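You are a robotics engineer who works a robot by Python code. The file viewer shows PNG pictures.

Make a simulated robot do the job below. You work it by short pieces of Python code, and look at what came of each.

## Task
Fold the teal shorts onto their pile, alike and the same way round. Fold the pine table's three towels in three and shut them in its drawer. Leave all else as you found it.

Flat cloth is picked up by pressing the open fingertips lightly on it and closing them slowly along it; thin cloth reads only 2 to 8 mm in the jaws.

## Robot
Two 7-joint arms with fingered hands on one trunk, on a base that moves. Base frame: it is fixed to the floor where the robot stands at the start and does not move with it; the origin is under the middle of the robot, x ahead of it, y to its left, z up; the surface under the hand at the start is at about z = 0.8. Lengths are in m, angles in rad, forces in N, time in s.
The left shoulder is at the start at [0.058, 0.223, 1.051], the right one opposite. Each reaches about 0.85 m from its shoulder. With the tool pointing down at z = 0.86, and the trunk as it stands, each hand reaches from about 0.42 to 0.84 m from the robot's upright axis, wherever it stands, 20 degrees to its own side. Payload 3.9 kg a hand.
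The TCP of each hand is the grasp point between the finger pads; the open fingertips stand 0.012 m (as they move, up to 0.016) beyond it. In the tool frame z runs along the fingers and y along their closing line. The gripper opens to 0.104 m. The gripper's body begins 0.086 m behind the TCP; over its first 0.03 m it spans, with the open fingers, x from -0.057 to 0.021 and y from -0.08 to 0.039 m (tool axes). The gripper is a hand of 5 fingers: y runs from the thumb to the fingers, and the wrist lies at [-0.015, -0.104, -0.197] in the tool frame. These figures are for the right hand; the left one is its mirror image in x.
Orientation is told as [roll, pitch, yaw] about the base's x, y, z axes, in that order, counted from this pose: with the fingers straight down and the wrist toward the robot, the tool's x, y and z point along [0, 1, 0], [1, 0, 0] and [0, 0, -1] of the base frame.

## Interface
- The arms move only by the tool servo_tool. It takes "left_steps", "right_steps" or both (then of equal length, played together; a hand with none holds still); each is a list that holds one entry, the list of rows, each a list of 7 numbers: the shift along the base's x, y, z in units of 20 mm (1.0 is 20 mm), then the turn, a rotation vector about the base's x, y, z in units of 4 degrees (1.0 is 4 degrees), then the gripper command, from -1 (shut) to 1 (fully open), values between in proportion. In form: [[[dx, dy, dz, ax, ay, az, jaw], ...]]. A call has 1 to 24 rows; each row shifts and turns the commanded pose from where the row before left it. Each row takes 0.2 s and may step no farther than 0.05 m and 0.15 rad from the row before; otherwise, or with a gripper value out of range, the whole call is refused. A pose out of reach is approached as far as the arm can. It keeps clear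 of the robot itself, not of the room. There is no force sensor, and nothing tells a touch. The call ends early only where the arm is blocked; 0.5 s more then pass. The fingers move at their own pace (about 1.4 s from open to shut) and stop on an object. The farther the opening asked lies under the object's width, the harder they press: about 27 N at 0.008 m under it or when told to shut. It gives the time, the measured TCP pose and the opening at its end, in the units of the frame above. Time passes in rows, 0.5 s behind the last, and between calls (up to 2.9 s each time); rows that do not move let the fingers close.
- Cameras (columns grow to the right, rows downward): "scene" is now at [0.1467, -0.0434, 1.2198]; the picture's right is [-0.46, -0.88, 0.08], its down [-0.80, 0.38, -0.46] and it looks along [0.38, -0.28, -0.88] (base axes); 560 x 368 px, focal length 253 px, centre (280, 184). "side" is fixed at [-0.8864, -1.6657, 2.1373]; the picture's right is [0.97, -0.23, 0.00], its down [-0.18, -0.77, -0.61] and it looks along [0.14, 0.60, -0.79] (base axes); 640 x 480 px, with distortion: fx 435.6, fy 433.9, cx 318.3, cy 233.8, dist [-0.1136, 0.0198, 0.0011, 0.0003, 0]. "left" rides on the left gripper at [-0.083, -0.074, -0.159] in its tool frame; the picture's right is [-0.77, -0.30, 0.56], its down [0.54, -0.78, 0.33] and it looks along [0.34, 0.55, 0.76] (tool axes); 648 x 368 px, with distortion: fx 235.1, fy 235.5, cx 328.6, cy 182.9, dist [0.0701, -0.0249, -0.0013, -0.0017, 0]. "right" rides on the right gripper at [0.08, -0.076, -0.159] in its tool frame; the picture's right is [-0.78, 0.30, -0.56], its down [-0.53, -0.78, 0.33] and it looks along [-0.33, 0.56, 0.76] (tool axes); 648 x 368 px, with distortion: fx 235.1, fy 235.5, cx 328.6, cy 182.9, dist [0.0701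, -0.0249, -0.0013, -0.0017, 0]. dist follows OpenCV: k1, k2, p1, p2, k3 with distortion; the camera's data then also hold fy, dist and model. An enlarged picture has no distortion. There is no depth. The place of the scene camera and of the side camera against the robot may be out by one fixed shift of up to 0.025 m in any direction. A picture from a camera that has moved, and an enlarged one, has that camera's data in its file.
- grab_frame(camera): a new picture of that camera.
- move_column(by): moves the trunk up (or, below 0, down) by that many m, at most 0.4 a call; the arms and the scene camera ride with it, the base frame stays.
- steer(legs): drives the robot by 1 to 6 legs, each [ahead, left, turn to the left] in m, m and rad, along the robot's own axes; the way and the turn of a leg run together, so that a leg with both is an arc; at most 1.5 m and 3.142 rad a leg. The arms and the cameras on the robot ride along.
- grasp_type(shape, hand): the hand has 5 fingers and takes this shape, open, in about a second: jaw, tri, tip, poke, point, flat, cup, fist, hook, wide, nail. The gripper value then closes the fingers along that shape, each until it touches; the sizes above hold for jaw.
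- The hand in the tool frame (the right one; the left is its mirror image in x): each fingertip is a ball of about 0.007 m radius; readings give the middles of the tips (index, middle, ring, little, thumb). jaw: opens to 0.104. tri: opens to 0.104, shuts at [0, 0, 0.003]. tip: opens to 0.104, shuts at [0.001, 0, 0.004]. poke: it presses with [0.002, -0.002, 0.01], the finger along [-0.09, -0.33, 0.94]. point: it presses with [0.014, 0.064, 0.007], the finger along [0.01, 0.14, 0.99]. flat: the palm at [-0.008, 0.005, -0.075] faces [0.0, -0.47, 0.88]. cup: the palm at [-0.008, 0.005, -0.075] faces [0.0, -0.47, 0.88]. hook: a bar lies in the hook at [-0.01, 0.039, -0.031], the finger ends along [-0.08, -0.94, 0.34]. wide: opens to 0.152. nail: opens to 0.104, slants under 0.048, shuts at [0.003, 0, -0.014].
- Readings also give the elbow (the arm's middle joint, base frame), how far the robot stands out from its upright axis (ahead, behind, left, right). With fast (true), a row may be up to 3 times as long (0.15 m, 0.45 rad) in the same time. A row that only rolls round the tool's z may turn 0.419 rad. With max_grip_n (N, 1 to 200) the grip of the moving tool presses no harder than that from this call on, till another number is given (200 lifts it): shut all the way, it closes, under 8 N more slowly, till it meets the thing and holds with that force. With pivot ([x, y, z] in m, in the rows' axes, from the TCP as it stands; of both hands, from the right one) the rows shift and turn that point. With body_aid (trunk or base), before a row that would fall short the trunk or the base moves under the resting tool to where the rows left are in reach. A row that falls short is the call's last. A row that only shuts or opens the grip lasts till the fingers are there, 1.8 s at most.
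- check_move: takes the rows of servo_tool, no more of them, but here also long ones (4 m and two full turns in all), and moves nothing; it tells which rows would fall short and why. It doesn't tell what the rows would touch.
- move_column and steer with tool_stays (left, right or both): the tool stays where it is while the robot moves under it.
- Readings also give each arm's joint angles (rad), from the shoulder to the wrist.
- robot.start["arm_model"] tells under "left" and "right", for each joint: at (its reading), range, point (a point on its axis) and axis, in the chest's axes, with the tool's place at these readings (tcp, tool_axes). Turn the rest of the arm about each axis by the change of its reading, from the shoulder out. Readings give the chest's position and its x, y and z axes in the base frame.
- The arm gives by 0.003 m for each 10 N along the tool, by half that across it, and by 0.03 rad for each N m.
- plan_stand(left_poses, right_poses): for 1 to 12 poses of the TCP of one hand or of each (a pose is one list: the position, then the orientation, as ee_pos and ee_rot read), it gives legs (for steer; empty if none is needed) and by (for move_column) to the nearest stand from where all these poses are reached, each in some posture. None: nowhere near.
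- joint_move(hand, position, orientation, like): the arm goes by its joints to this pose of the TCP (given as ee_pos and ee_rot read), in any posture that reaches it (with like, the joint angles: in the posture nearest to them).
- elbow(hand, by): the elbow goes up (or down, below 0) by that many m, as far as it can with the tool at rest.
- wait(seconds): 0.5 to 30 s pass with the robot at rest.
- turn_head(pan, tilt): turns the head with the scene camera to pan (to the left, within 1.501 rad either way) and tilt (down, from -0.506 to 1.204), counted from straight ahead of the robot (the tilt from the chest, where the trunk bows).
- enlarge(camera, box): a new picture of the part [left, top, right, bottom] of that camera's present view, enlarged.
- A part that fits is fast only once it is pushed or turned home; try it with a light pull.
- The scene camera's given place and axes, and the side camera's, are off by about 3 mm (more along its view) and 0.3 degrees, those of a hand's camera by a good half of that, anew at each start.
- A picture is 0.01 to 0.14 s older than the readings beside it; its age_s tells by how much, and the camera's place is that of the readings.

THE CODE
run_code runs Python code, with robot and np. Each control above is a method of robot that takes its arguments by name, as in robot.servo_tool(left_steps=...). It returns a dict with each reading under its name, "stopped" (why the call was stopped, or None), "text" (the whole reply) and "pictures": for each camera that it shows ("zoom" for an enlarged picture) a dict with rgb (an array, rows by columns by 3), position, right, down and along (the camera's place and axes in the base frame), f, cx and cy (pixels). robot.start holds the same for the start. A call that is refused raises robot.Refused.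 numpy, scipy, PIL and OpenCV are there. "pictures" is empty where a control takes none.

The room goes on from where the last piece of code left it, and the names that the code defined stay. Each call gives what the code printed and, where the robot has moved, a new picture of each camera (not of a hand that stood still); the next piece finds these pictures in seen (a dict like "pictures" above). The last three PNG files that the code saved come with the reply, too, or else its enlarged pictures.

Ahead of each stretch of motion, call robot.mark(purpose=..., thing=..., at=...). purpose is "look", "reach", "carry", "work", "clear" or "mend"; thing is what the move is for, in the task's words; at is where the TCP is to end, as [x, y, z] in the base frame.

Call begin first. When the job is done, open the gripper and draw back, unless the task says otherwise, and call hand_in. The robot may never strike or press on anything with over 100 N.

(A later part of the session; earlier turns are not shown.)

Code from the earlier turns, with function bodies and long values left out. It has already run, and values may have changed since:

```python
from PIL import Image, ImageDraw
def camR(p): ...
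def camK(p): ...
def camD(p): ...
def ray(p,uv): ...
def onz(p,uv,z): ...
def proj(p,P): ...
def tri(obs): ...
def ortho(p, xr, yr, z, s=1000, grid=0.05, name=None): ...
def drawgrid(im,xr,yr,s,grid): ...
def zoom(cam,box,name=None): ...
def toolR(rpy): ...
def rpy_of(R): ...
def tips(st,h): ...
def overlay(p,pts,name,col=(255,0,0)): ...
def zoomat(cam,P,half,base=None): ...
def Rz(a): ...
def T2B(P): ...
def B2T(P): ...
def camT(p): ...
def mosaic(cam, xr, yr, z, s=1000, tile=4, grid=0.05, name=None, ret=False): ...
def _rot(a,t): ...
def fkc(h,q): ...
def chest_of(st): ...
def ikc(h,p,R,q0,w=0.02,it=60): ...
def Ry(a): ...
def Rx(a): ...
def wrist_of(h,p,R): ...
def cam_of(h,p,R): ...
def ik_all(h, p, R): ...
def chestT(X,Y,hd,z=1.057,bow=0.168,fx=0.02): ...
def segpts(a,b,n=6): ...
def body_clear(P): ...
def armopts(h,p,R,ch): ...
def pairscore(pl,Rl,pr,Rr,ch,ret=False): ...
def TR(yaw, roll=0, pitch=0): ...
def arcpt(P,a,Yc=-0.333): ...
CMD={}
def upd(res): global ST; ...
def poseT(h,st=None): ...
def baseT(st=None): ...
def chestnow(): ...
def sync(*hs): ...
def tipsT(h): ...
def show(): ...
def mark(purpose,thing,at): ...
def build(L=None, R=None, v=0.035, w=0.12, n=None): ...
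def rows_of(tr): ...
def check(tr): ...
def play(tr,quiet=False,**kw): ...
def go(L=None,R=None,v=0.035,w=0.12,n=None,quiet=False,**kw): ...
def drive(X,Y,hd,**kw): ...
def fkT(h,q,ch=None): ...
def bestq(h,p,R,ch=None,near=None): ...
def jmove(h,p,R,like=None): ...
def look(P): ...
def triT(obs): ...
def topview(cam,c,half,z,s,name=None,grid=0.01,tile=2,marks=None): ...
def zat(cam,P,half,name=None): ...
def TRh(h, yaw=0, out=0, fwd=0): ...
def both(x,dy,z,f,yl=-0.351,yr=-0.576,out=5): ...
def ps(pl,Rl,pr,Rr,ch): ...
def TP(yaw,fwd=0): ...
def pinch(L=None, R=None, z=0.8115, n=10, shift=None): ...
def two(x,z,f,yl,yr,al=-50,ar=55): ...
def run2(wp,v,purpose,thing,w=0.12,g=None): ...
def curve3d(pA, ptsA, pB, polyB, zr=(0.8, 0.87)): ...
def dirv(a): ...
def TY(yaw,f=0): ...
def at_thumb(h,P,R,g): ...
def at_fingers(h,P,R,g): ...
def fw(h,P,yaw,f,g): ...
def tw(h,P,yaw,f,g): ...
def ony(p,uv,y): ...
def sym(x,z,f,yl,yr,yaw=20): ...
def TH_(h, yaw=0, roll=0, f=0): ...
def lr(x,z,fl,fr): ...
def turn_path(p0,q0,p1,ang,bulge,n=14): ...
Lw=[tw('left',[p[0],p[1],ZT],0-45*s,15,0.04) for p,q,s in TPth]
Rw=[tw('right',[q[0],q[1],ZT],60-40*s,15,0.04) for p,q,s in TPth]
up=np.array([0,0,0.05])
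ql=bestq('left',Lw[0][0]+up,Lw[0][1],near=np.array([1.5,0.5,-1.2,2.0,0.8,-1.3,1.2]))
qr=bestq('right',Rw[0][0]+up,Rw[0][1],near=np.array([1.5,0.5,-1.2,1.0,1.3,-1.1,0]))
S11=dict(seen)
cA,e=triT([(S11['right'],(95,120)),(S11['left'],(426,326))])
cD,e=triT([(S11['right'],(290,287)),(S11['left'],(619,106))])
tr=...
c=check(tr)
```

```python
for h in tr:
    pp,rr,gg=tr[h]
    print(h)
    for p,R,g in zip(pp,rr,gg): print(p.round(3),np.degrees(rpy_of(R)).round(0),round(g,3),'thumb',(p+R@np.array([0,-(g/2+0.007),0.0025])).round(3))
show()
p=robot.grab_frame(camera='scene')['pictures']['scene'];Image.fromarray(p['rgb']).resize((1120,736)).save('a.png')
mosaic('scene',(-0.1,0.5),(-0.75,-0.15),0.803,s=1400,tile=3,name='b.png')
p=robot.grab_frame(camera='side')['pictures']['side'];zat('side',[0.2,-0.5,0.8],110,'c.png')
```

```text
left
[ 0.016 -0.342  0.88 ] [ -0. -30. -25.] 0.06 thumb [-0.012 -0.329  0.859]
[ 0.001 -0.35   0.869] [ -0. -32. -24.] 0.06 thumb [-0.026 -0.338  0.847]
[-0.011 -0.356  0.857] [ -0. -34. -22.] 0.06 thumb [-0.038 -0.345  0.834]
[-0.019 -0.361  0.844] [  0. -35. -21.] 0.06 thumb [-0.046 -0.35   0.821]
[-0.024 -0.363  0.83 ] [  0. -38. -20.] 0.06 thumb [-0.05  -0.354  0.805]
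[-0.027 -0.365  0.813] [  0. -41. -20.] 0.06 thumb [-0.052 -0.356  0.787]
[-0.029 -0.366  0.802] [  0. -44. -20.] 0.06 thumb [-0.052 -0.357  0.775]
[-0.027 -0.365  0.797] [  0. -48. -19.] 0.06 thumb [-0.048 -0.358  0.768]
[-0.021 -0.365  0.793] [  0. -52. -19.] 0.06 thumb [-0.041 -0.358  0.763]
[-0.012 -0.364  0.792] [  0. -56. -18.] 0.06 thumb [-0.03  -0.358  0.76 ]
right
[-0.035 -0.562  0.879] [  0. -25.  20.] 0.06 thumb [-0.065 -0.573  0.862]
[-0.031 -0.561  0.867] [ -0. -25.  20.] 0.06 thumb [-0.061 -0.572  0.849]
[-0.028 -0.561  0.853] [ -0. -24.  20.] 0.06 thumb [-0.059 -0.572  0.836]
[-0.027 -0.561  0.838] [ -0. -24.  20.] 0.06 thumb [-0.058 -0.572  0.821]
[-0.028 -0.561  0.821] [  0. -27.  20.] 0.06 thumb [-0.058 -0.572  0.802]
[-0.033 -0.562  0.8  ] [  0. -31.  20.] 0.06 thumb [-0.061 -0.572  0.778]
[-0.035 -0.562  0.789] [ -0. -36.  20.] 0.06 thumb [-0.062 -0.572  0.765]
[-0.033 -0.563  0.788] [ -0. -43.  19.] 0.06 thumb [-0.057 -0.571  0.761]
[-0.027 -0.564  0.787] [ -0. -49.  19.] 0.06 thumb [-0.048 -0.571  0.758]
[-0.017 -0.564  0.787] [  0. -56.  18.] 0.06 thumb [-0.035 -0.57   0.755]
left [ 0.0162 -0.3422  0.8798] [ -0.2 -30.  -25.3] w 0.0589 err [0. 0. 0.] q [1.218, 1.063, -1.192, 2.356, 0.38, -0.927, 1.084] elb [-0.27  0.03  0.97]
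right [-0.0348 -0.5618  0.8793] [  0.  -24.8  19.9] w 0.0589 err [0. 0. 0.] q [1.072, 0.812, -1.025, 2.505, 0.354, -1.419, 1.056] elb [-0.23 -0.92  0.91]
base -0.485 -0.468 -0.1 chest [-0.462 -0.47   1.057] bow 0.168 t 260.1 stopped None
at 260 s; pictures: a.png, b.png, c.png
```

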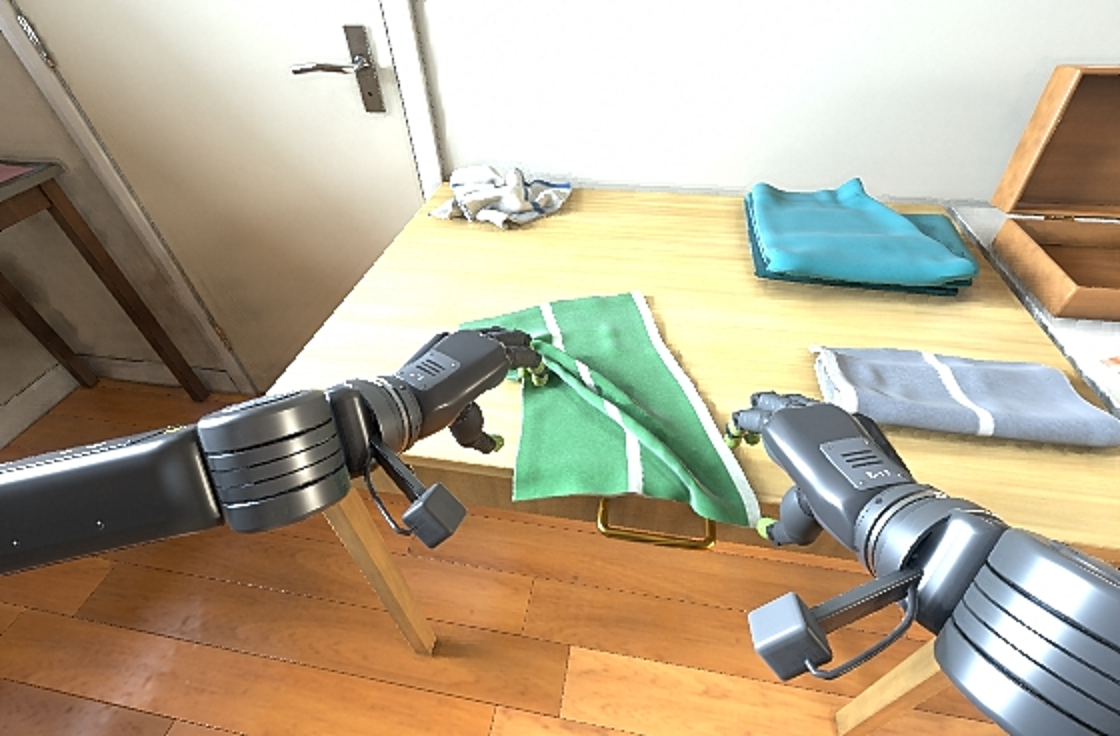

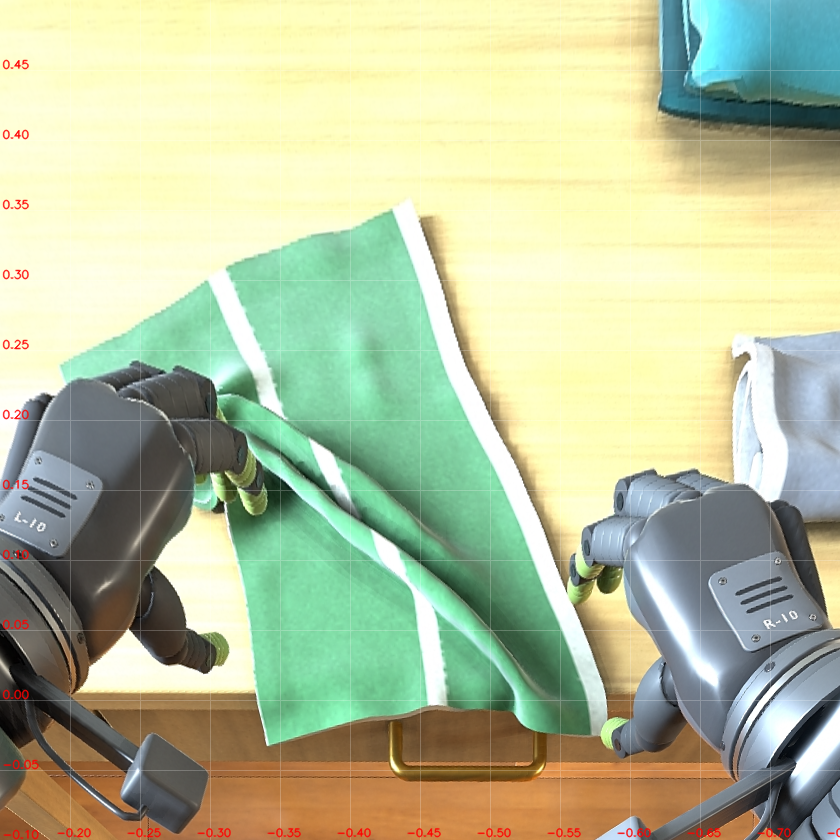

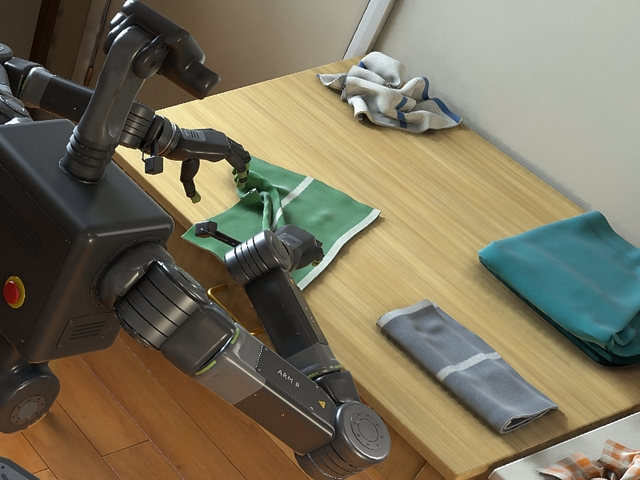

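```python
mark('reach','green towel',tr['right'][0][-1]);play(tr)
zat('left',[-0.02,-0.355,0.79],70,'a.png');zat('right',[-0.02,-0.57,0.79],70,'b.png');p=robot.grab_frame(camera='scene')['pictures']['scene'];zoom('scene',[170,140,450,330],'c.png')
print(tipsT('left'),tipsT('right'))
```

```text
left [-0.013  -0.3634  0.7926] [ -0.2 -56.  -17.7] w 0.0589 err [-0.0007  0.0003  0.0005] q [0.606, 0.909, -1.246, 2.238, -1.011, -0.948, 1.712] elb [-0.33 -0.    0.86]
right [-0.0183 -0.5637  0.7877] [ -0.3 -56.1  18.1] w 0.0591 err [-0.001   0.0006  0.0006] q [0.438, 0.819, -1.079, 2.227, -1.03, -0.862, 1.602] elb [-0.35 -0.92  0.82]
base -0.485 -0.468 -0.1 chest [-0.464 -0.47   1.057] bow 0.167 t 263.1 stopped None
[[ 0.008  -0.3761  0.8208]
 [ 0.0133 -0.3599  0.8208]
 [ 0.0153 -0.3429  0.823 ]
 [ 0.012  -0.3269  0.8321]
 [-0.0299 -0.3577  0.7598]] [[ 0.0024 -0.5501  0.8162]
 [ 0.0072 -0.5667  0.8157]
 [ 0.0095 -0.584   0.8189]
 [ 0.0057 -0.6002  0.8276]
 [-0.0357 -0.5701  0.7542]]
at 263 s; pictures: scene, right, left, side, a.png, b.png, c.png
```

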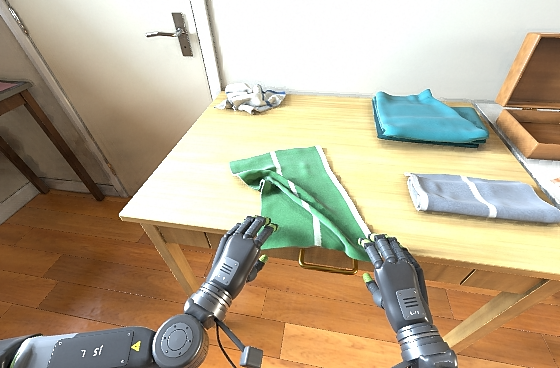

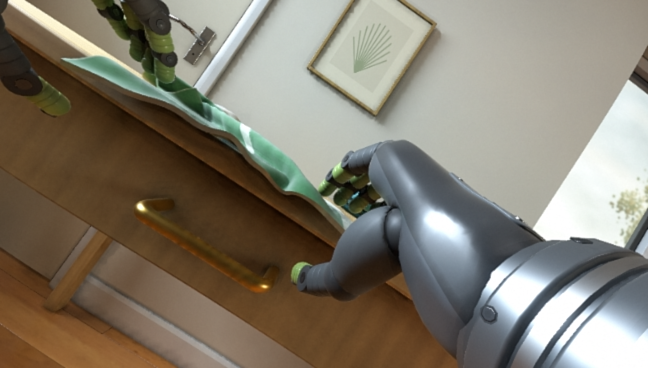

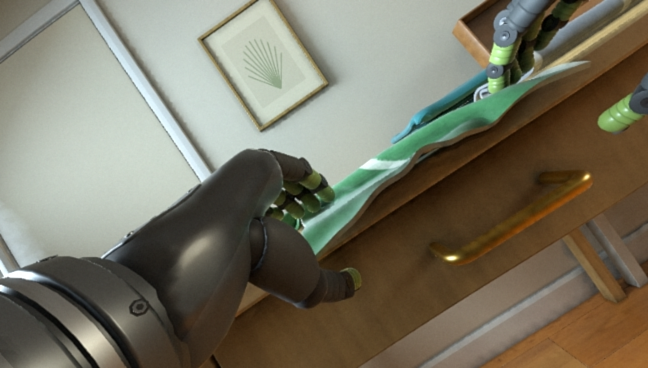

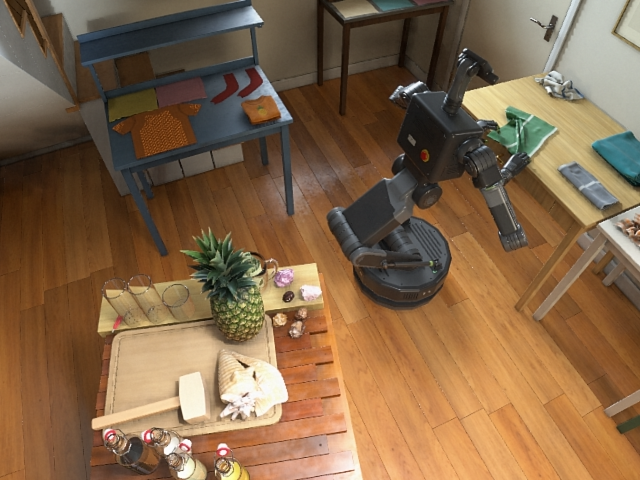

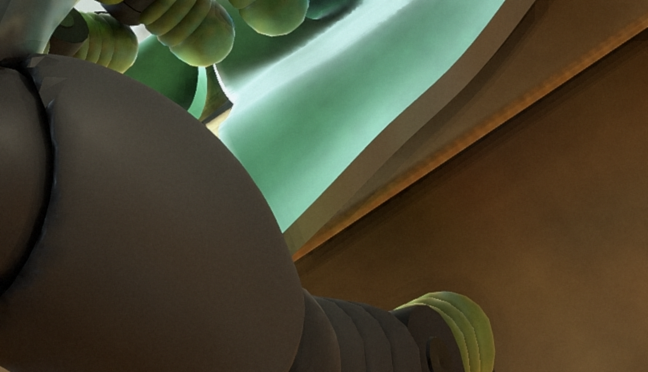

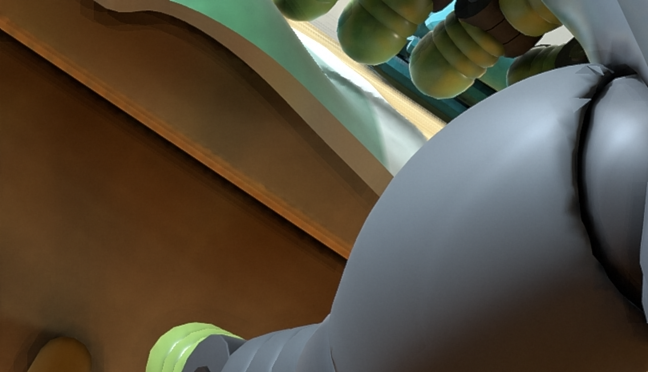

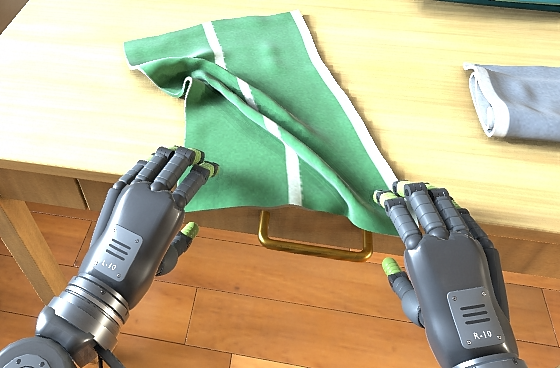

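```python
yl,yr=-0.362,-0.568
L=[tw('left',[-0.0155,yl,0.771],-18,56,0.052),tw('left',[-0.015,yl,0.790],-18,56,0.025),tw('left',[-0.014,yl,0.804],-18,56,0.0)]
R=[tw('right',[-0.0150,yr,0.771],18,56,0.052),tw('right',[-0.014,yr,0.790],18,56,0.025),tw('right',[-0.013,yr,0.804],18,56,0.0)]
mark('reach','green towel',R[-1][0]);go(L=L,R=R,n=10)
zat('left',[-0.01,-0.362,0.81],70,'a.png');zat('right',[-0.01,-0.568,0.81],70,'b.png');zoom('scene',[200,170,420,320],'c.png')
```

```text
left [-0.0124 -0.3624  0.8117] [ -0.2 -55.9 -17.7] w 0.0 err [-0.0001  0.0001  0.0005] q [0.627, 0.927, -1.225, 2.288, -0.942, -0.955, 1.66] elb [-0.32  0.    0.86]
right [-0.0117 -0.567   0.8118] [ -0.3 -56.1  18.1] w 0.0 err [-0.0004  0.0004  0.0006] q [0.499, 0.843, -1.075, 2.278, -0.925, -0.881, 1.543] elb [-0.34 -0.93  0.84]
base -0.485 -0.468 -0.1 chest [-0.464 -0.47   1.057] bow 0.167 t 265.6 stopped None
at 266 s; pictures: scene, right, left, side, a.png, b.png, c.png
```

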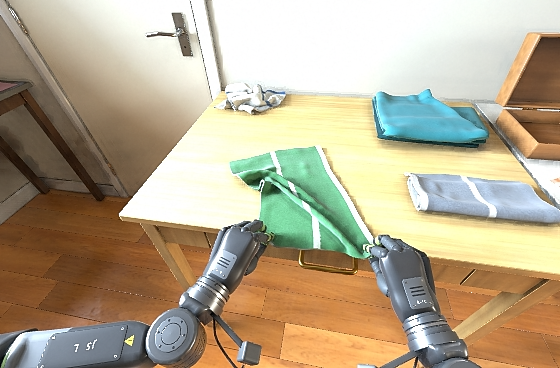

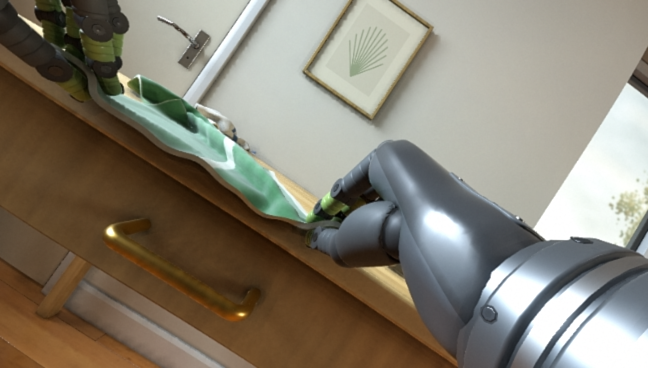

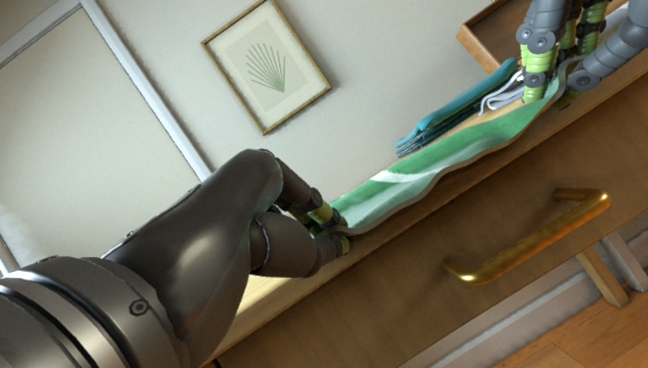

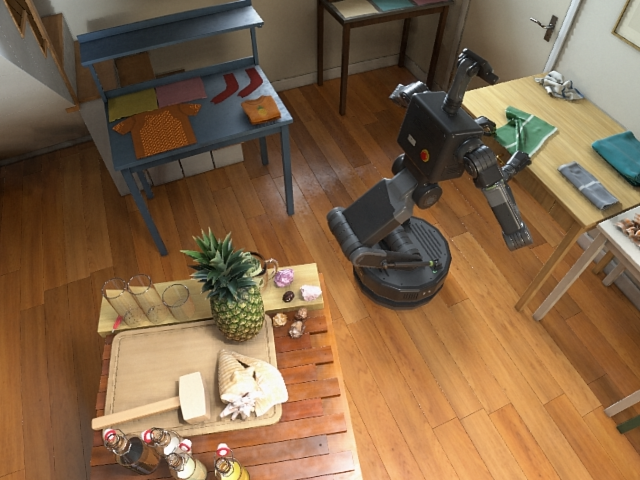

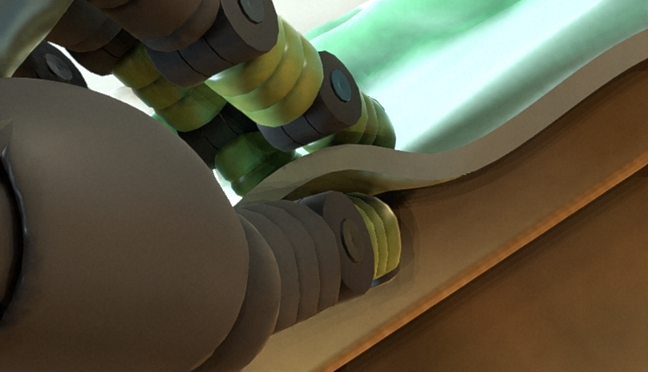

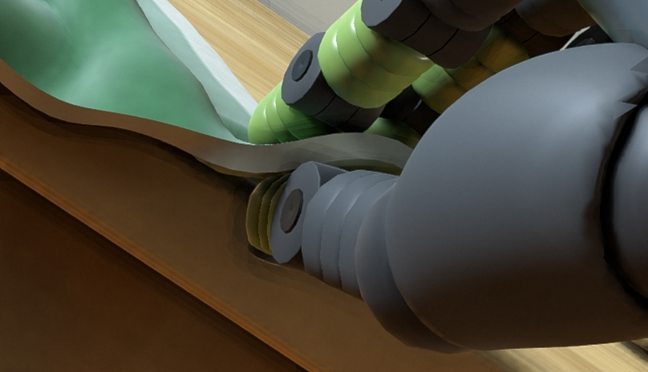

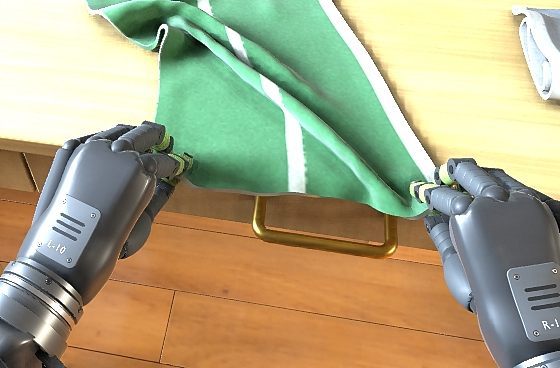

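```python
print(tipsT('left'),tipsT('right'))
wp=[sym(-0.012,0.835,52,-0.361,-0.572,18),sym(0.0,0.90,44,-0.363,-0.592,20),sym(0.01,1.0,36,-0.371,-0.606,22),sym(-0.01,1.12,34,-0.377,-0.613,24),sym(-0.055,1.215,36,-0.377,-0.613,25)]
tr=build(L=[a for a,b in wp],R=[b for a,b in wp],v=[0.012,0.025,0.035,0.035,0.03]);c=check(tr);print(len(tr['left'][0]))
```

```text
[[-0.0073 -0.3706  0.8136]
 [-0.0013 -0.3541  0.8137]
 [-0.001  -0.3368  0.8136]
 [-0.0055 -0.3197  0.824 ]
 [-0.0142 -0.3618  0.7996]] [[-0.0073 -0.5578  0.8127]
 [-0.0012 -0.5752  0.8137]
 [-0.0023 -0.5933  0.8133]
 [-0.0041 -0.6092  0.8241]
 [-0.0136 -0.5683  0.7998]]
check: every row is in reach
left fingertips at the last pose, as now bent (base frame): [[0.273, -0.292, 1.214], [0.275, -0.274, 1.214], [0.275, -0.256, 1.214], [0.273, -0.24, 1.226], [0.262, -0.282, 1.206]]
right fingertips at the last pose, as now bent (base frame): [[0.311, -0.507, 1.215], [0.32, -0.522, 1.215], [0.325, -0.538, 1.215], [0.328, -0.553, 1.227], [0.305, -0.519, 1.207]]
16
at 266 s; pictures: scene, side
```

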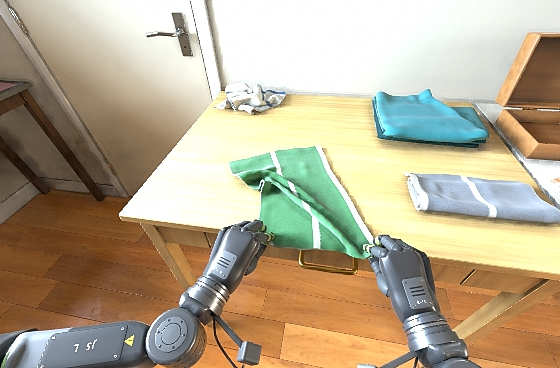

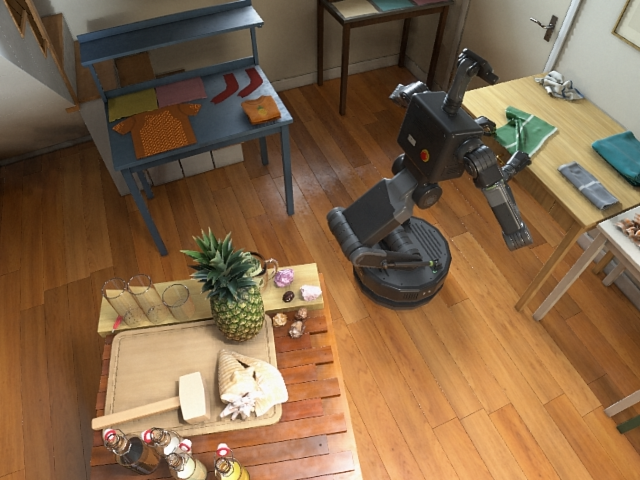

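```python
tr=build(L=[a for a,b in wp],R=[b for a,b in wp],v=[0.012,0.022,0.03,0.03,0.025])
mark('work','green towel',wp[-1][1][0]);play(tr)
zat('side',[0.0,-0.5,1.0],110,'c.png')
```

```text
left [-0.0561 -0.3795  1.2156] [  0.2 -35.9 -25.4] w 0.0 err [-0.0011 -0.0025  0.0006] q [2.035, 0.728, -0.784, 2.175, 1.223, -1.58, 0.962] elb [-0.18 -0.04  1.14]
right [-0.0567 -0.6114  1.2154] [ -0.  -35.9  25.4] w 0.0 err [-0.0017  0.0016  0.0004] q [1.96, 0.867, -0.682, 2.178, 1.314, -1.536, 0.838] elb [-0.21 -0.94  1.11]
base -0.485 -0.468 -0.1 chest [-0.462 -0.47   1.056] bow 0.169 t 270.2 stopped None
at 271 s; pictures: scene, right, left, side, c.png
```

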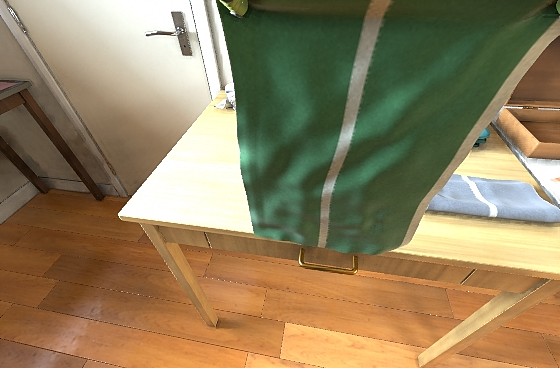

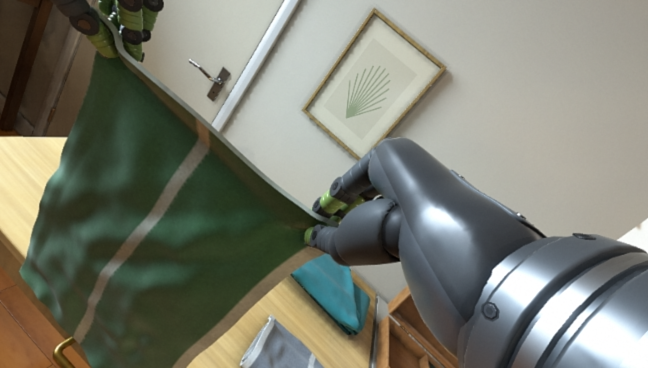

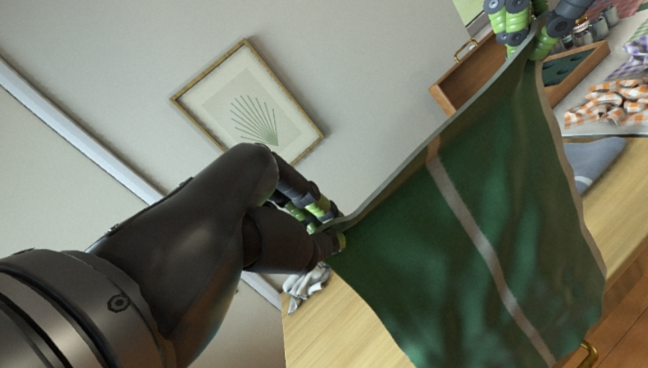

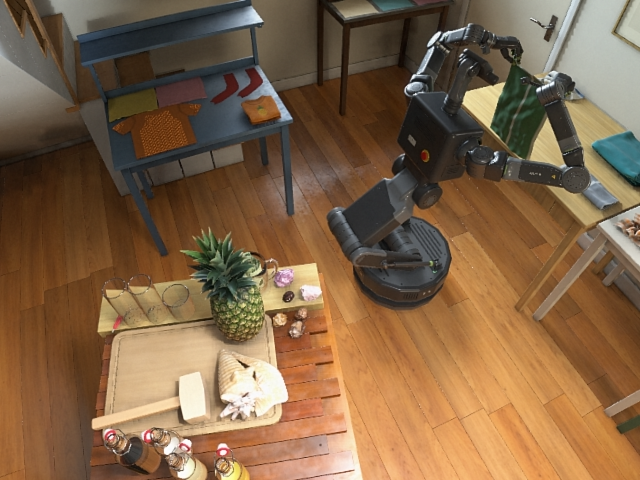

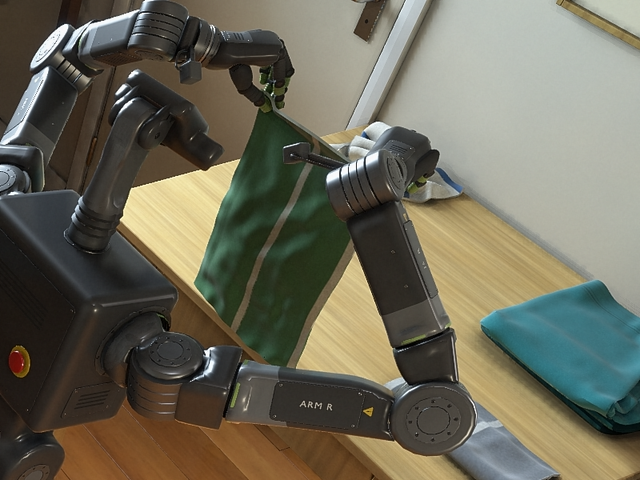

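```python
a=zoom('scene',[220,170,440,300],'a.png');b=zat('side',[-0.04,-0.5,0.85],60,'b.png');print(a['rgb'].shape,b['rgb'].shape)
```

```text
(368, 560, 3) (480, 640, 3)
at 274 s; pictures: a.png, b.png
```

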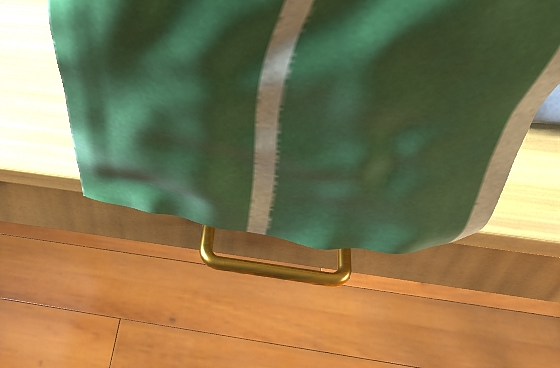

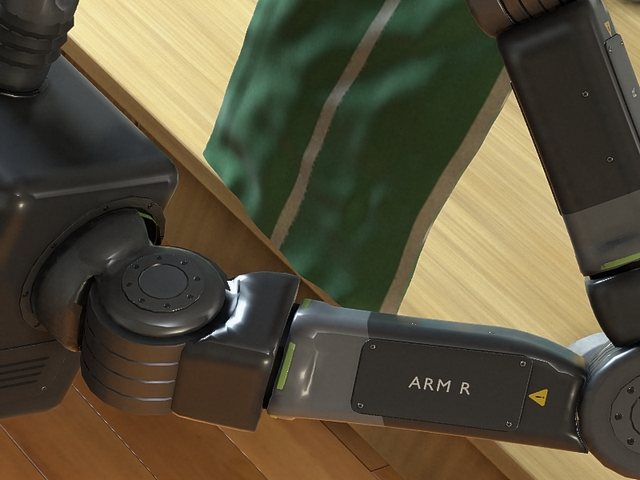

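```python
print(triT([(a,(83,195)),(b,(204,154))]));print(triT([(a,(256,233)),(b,(276,246))]))
c=camT(a)
for uv in [(83,195),(256,233),(400,253),(477,231)]:
    print(uv,[onz(c,uv,z).round(3) for z in (0.82,0.835)])
```

```text
(array([-0.0313, -0.3371,  0.8372]), [array([ 0.5, -0.6]), array([-0.6,  0.2])])
(array([-0.0421, -0.4674,  0.8304]), [array([-1.4,  2.6]), array([ 2.4, -0.7])])
(83, 195) [array([-0.021, -0.332,  0.82 ]), array([-0.03 , -0.336,  0.835])]
(256, 233) [array([-0.033, -0.469,  0.82 ]), array([-0.043, -0.468,  0.835])]
(400, 253) [array([-0.033, -0.572,  0.82 ]), array([-0.043, -0.568,  0.835])]
(477, 231) [array([-0.006, -0.629,  0.82 ]), array([-0.017, -0.623,  0.835])]
at 274 s; pictures: none, as the robot has not moved
```

```python
def sk(x,z,f,yl,yr,yaw,dx=0,dz=0): return ([x+dx,yl,z+dz],TY(-yaw,f)),([x-dx,yr,z-dz],TY(yaw,f))
yl,yr=-0.380,-0.610
wp=[sk(-0.055,1.15,32,yl,yr,25,0,-0.005),sk(-0.01,1.135,28,yl,yr,25,0,-0.005),sk(0.07,1.125,22,yl,yr,24,-0.002,-0.005),sk(0.19,1.025,17,yl,yr,22,-0.004,-0.003),sk(0.268,0.918,15,yl,yr,20,-0.005,0)]
run2(wp,[0.025,0.022,0.025,0.025,0.02],'work','green towel')
mosaic('scene',(-0.1,0.4),(-0.75,-0.25),0.803,s=1500,tile=3,name='b.png');zat('side',[0.1,-0.5,0.85],80,'c.png')
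```

```text
check: every row is in reach
left fingertips at the last pose, as now bent (base frame): [[0.588, -0.239, 0.915], [0.588, -0.22, 0.916], [0.585, -0.203, 0.918], [0.586, -0.188, 0.93], [0.575, -0.228, 0.913]]
right fingertips at the last pose, as now bent (base frame): [[0.633, -0.447, 0.915], [0.641, -0.462, 0.916], [0.645, -0.479, 0.918], [0.651, -0.493, 0.931], [0.625, -0.458, 0.913]]
left [ 0.2631 -0.3817  0.9204] [ -0.  -15.2 -20.5] w 0.0 err [ 0.0001 -0.0017  0.0024] q [1.578, 0.382, -1.14, 1.143, 0.956, -0.977, 0.389] elb [-0.12 -0.14  1.01]
right [ 0.2731 -0.6088  0.9188] [ -0.1 -15.1  20.3] w 0.0 err [0.0001 0.0012 0.0008] q [1.548, 0.433, -1.065, 1.098, 1.005, -0.97, 0.246] elb [-0.12 -0.82  1.  ]
base -0.485 -0.468 -0.1 chest [-0.461 -0.47   1.058] bow 0.168 t 279.3 stopped None
at 280 s; pictures: scene, right, left, side, b.png, c.png
```

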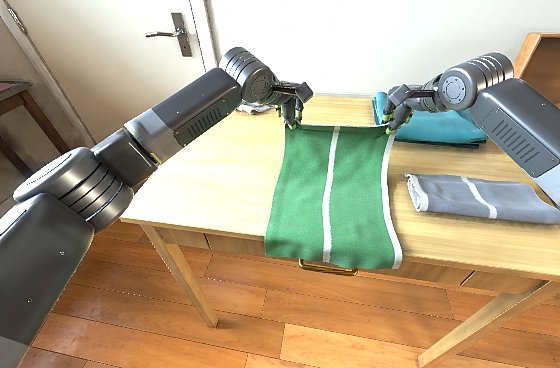

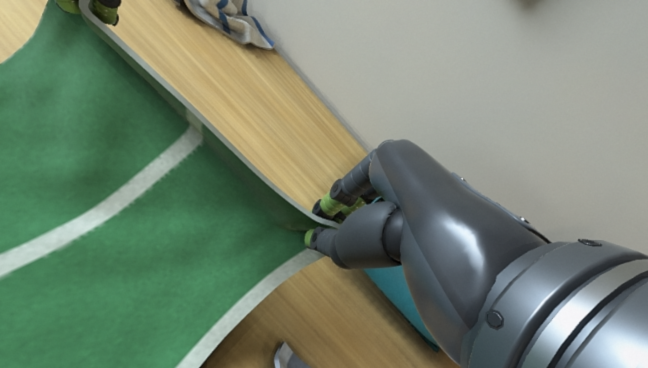

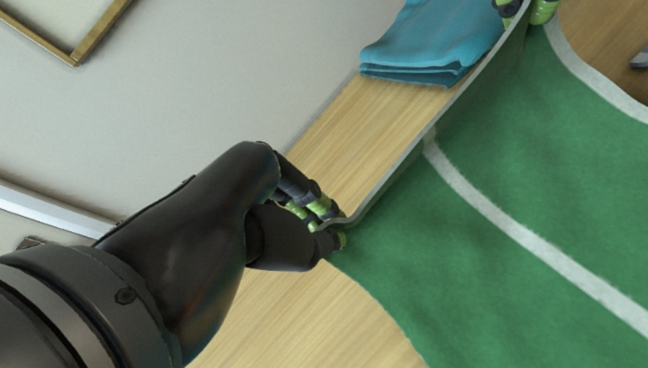

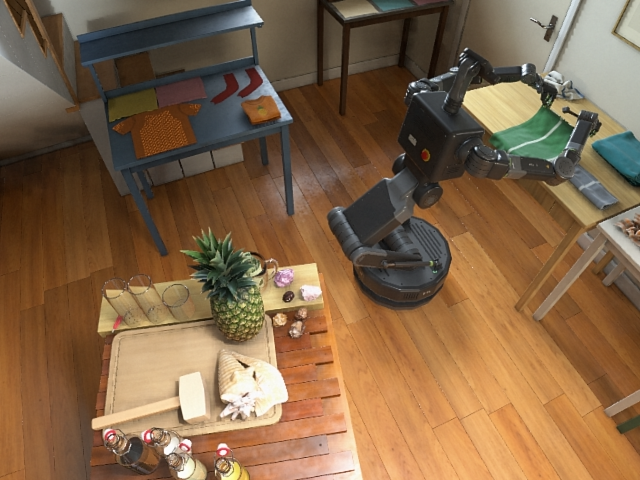

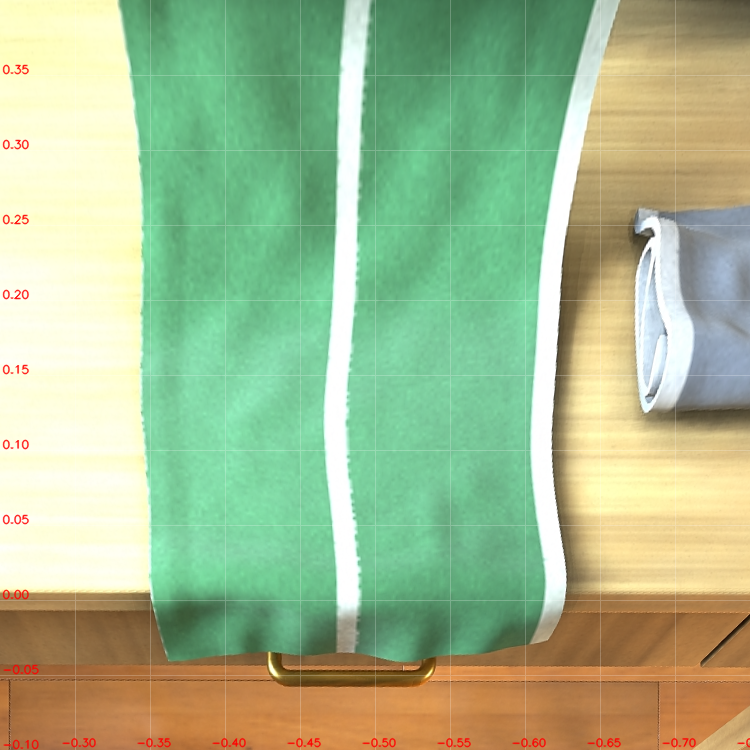

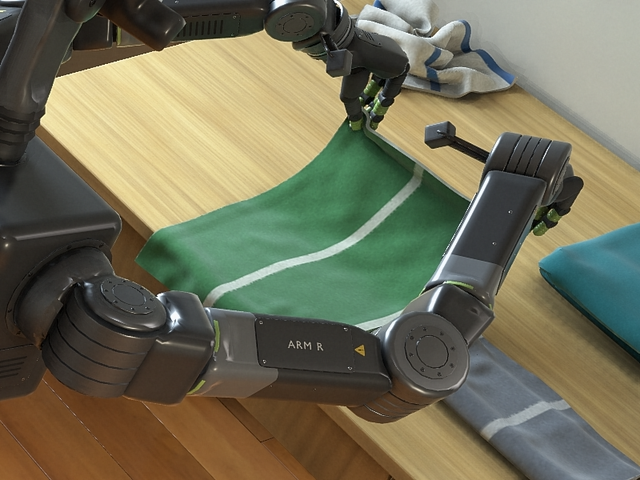

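```python
a=zoom('scene',[250,200,420,312],'a.png');b=zat('side',[-0.02,-0.5,0.79],45,'b.png')
```

```text
at 280 s; pictures: a.png, b.png
```

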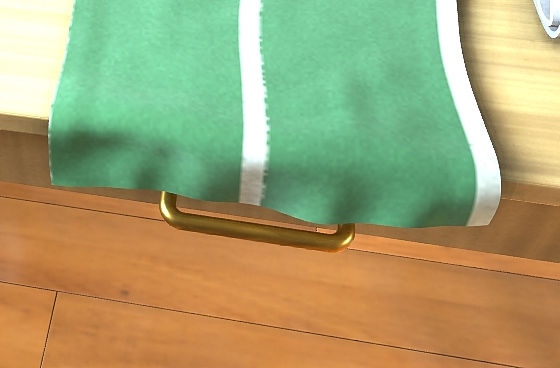

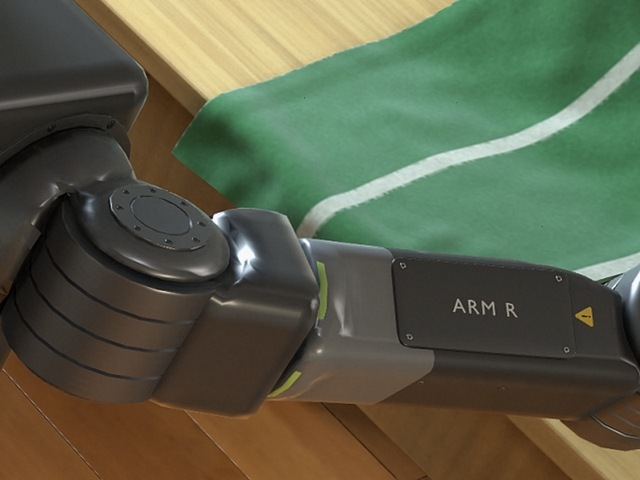

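```python
print(triT([(a,(52,185)),(b,(172,152))]))
c=camT(a)
for uv in [(52,185),(250,204),(488,224)]:
    print(uv,[onz(c,uv,z).round(3) for z in (0.79,0.78,0.77,0.76)])
for uv in [(50,115),(497,160)]: print(onz(c,uv,0.806))
```

```text
(array([-0.0186, -0.3537,  0.7618]), [array([-1.3,  1.5]), array([ 1.8, -0.1])])
(52, 185) [array([-0.034, -0.36 ,  0.79 ]), array([-0.028, -0.358,  0.78 ]), array([-0.022, -0.356,  0.77 ]), array([-0.016, -0.354,  0.76 ])]
(250, 204) [array([-0.027, -0.482,  0.79 ]), array([-0.021, -0.482,  0.78 ]), array([-0.016, -0.483,  0.77 ]), array([-0.01 , -0.484,  0.76 ])]
(488, 224) [array([-0.018, -0.62 ,  0.79 ]), array([-0.012, -0.624,  0.78 ]), array([-0.006, -0.627,  0.77 ]), array([-0.   , -0.631,  0.76 ])]
[ 0.0066 -0.3508  0.806 ]
[ 0.0162 -0.6259  0.806 ]
at 280 s; pictures: none, as the robot has not moved
```

```python
pl=poseT('left')[0];pr=poseT('right')[0]
a=zat('right',pl,45,'a.png');b=zat('left',pr,45,'b.png');c_=zoom('scene',[270,90,420,189],'c.png')
```

```text
at 280 s; pictures: a.png, b.png, c.png
```

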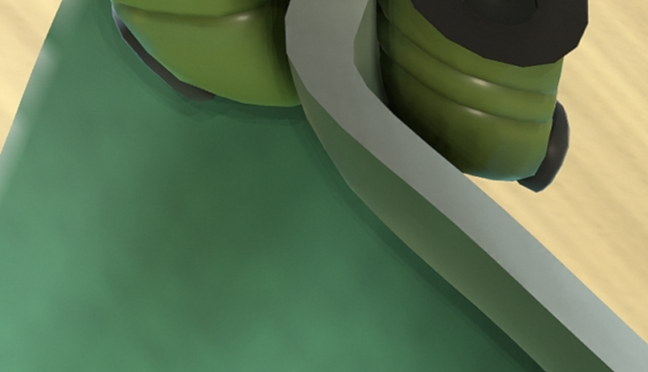

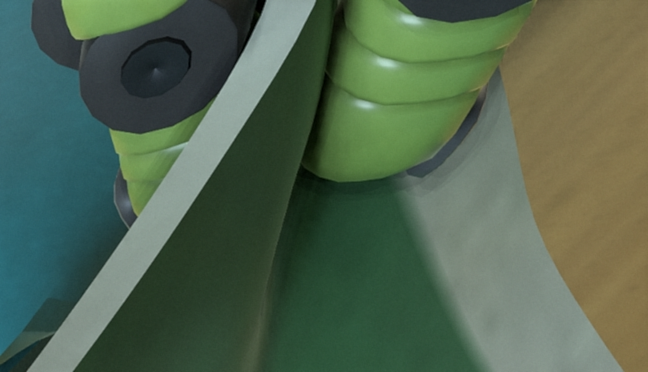

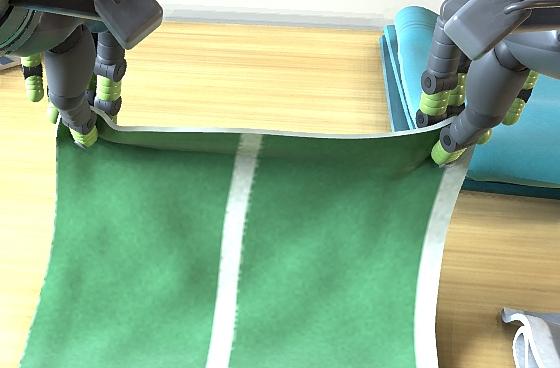

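```python
wp=[sk(0.274,0.916,15,-0.372,-0.602,20,0.002,0),sk(0.243,0.903,20,-0.369,-0.599,20,0.001),sk(0.19,0.884,28,-0.367,-0.597,20),sk(0.15,0.858,35,-0.367,-0.597,20),sk(0.125,0.834,40,-0.367,-0.597,20)]
run2(wp,[0.008,0.018,0.02,0.018,0.012],'work','green towel')
mosaic('scene',(-0.1,0.3),(-0.72,-0.27),0.81,s=1800,tile=3,name='b.png');zat('side',[0.1,-0.5,0.82],60,'c.png')
```

```text
check: every row is in reach
left fingertips at the last pose, as now bent (base frame): [[0.45, -0.25, 0.835], [0.45, -0.232, 0.834], [0.447, -0.214, 0.834], [0.443, -0.198, 0.845], [0.44, -0.24, 0.826]]
right fingertips at the last pose, as now bent (base frame): [[0.486, -0.459, 0.834], [0.493, -0.475, 0.834], [0.498, -0.492, 0.834], [0.499, -0.509, 0.845], [0.479, -0.47, 0.826]]
left [ 0.125  -0.3677  0.8344] [  0.1 -39.9 -20.2] w 0.0 err [-0.     -0.0007  0.0004] q [0.958, 0.752, -1.023, 1.967, 0.002, -0.768, 1.072] elb [-0.24 -0.04  0.88]
right [ 0.1245 -0.5965  0.8352] [ -0.3 -40.   20.2] w 0.0 err [-0.0005  0.0005  0.0012] q [0.88, 0.777, -0.915, 1.972, 0.061, -0.723, 0.974] elb [-0.26 -0.91  0.87]
base -0.485 -0.468 -0.1 chest [-0.462 -0.47   1.056] bow 0.169 t 282.6 stopped None
at 283 s; pictures: scene, right, left, side, b.png, c.png
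```

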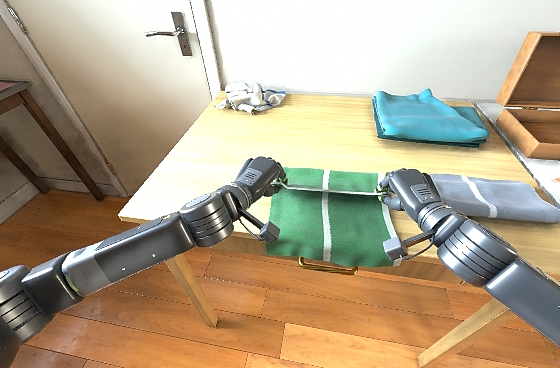

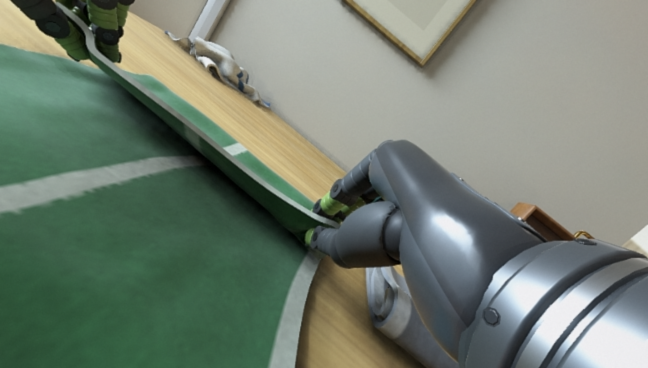

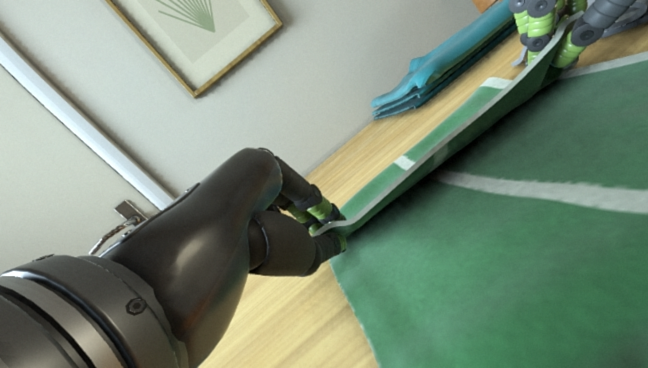

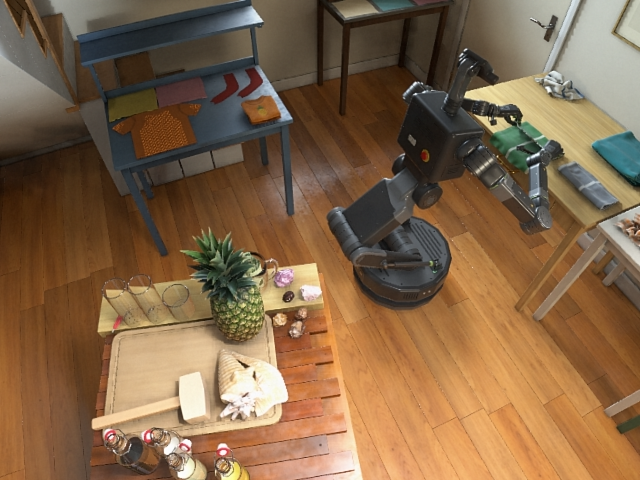

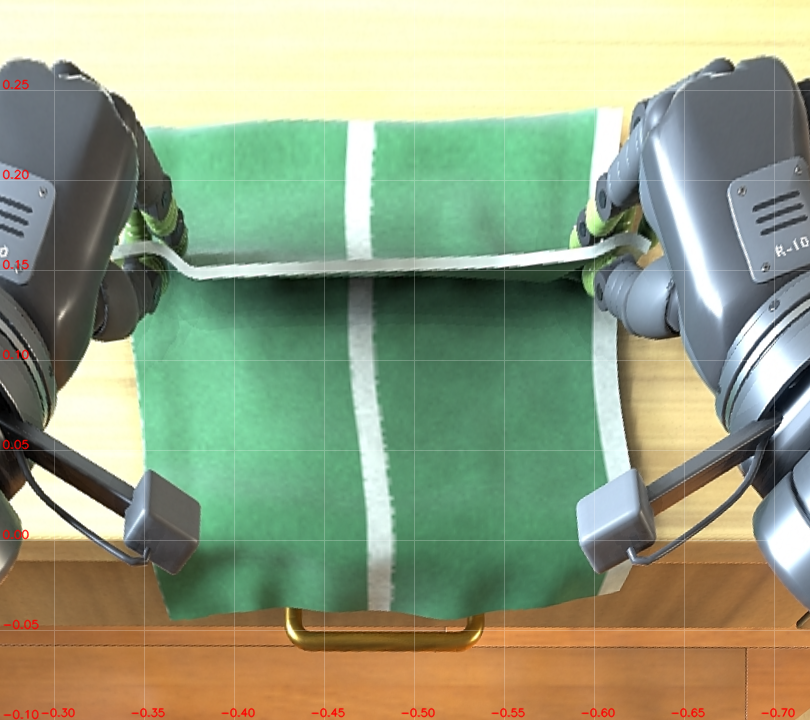

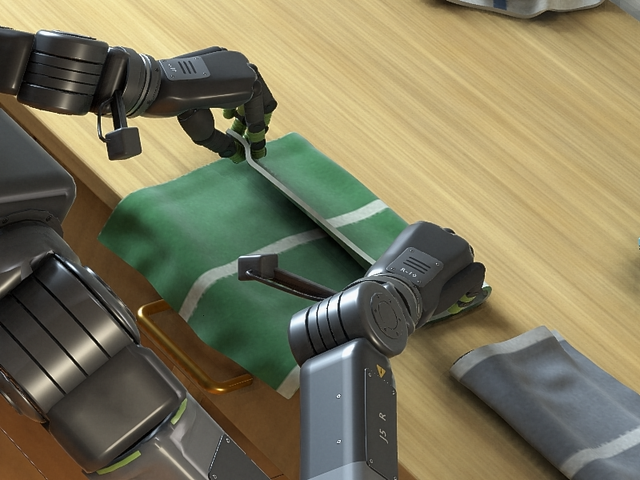

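```python
def side_(h):
    s=-1 if h=='left' else 1;y0=-0.367 if h=='left' else -0.597;y=-0.371 if h=='left' else -0.606
    return [([0.117,y0,0.835],TY(20*s,41),0.03),([0.095,y0,0.840],TY(20*s,42),0.045),([0.05,(y0+y)/2,0.853],TY(20*s,44),0.058),tw(h,[-0.03,y,0.826],19*s,47,0.07),tw(h,[-0.053,y,0.787],18*s,51,0.08),tw(h,[-0.045,y,0.747],18*s,56,0.08)]
tr=build(L=side_('left'),R=side_('right'),v=[0.01,0.012,0.022,0.028,0.022,0.018]);c=check(tr)
if 'fall short' not in c['text']:
    mark('reach','green towel',tr['right'][0][-1]);play(tr)
    mosaic('scene',(-0.1,0.3),(-0.72,-0.27),0.81,s=1800,tile=3,name='c.png');a=zat('right',[-0.02,-0.40,0.77],90,'a.png');b=zat('left',[-0.02,-0.58,0.77],90,'b.png')
```

```text
check: every row is in reach
left fingertips at the last pose, as now bent (base frame): [[0.307, -0.287, 0.791], [0.307, -0.269, 0.788], [0.304, -0.252, 0.787], [0.297, -0.235, 0.795], [0.299, -0.278, 0.779]]
right fingertips at the last pose, as now bent (base frame): [[0.342, -0.487, 0.79], [0.349, -0.503, 0.789], [0.353, -0.52, 0.788], [0.351, -0.538, 0.796], [0.338, -0.496, 0.779]]
left [-0.0222 -0.3781  0.7886] [  0.2 -56.2 -18.1] w 0.0805 err [-0.0002  0.0003  0.0012] q [0.344, 0.785, -0.979, 2.238, -1.033, -0.808, 1.548] elb [-0.37 -0.03  0.81]
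right [-0.0231 -0.598   0.7882] [  0.2 -55.9  17.9] w 0.0813 err [-0.0012  0.0006  0.0008] q [0.138, 0.799, -0.712, 2.251, -1.025, -0.62, 1.545] elb [-0.42 -0.92  0.81]
base -0.485 -0.468 -0.1 chest [-0.464 -0.47   1.057] bow 0.167 t 285.4 stopped None
at 285 s; pictures: scene, right, left, side, c.png, a.png, b.png
```

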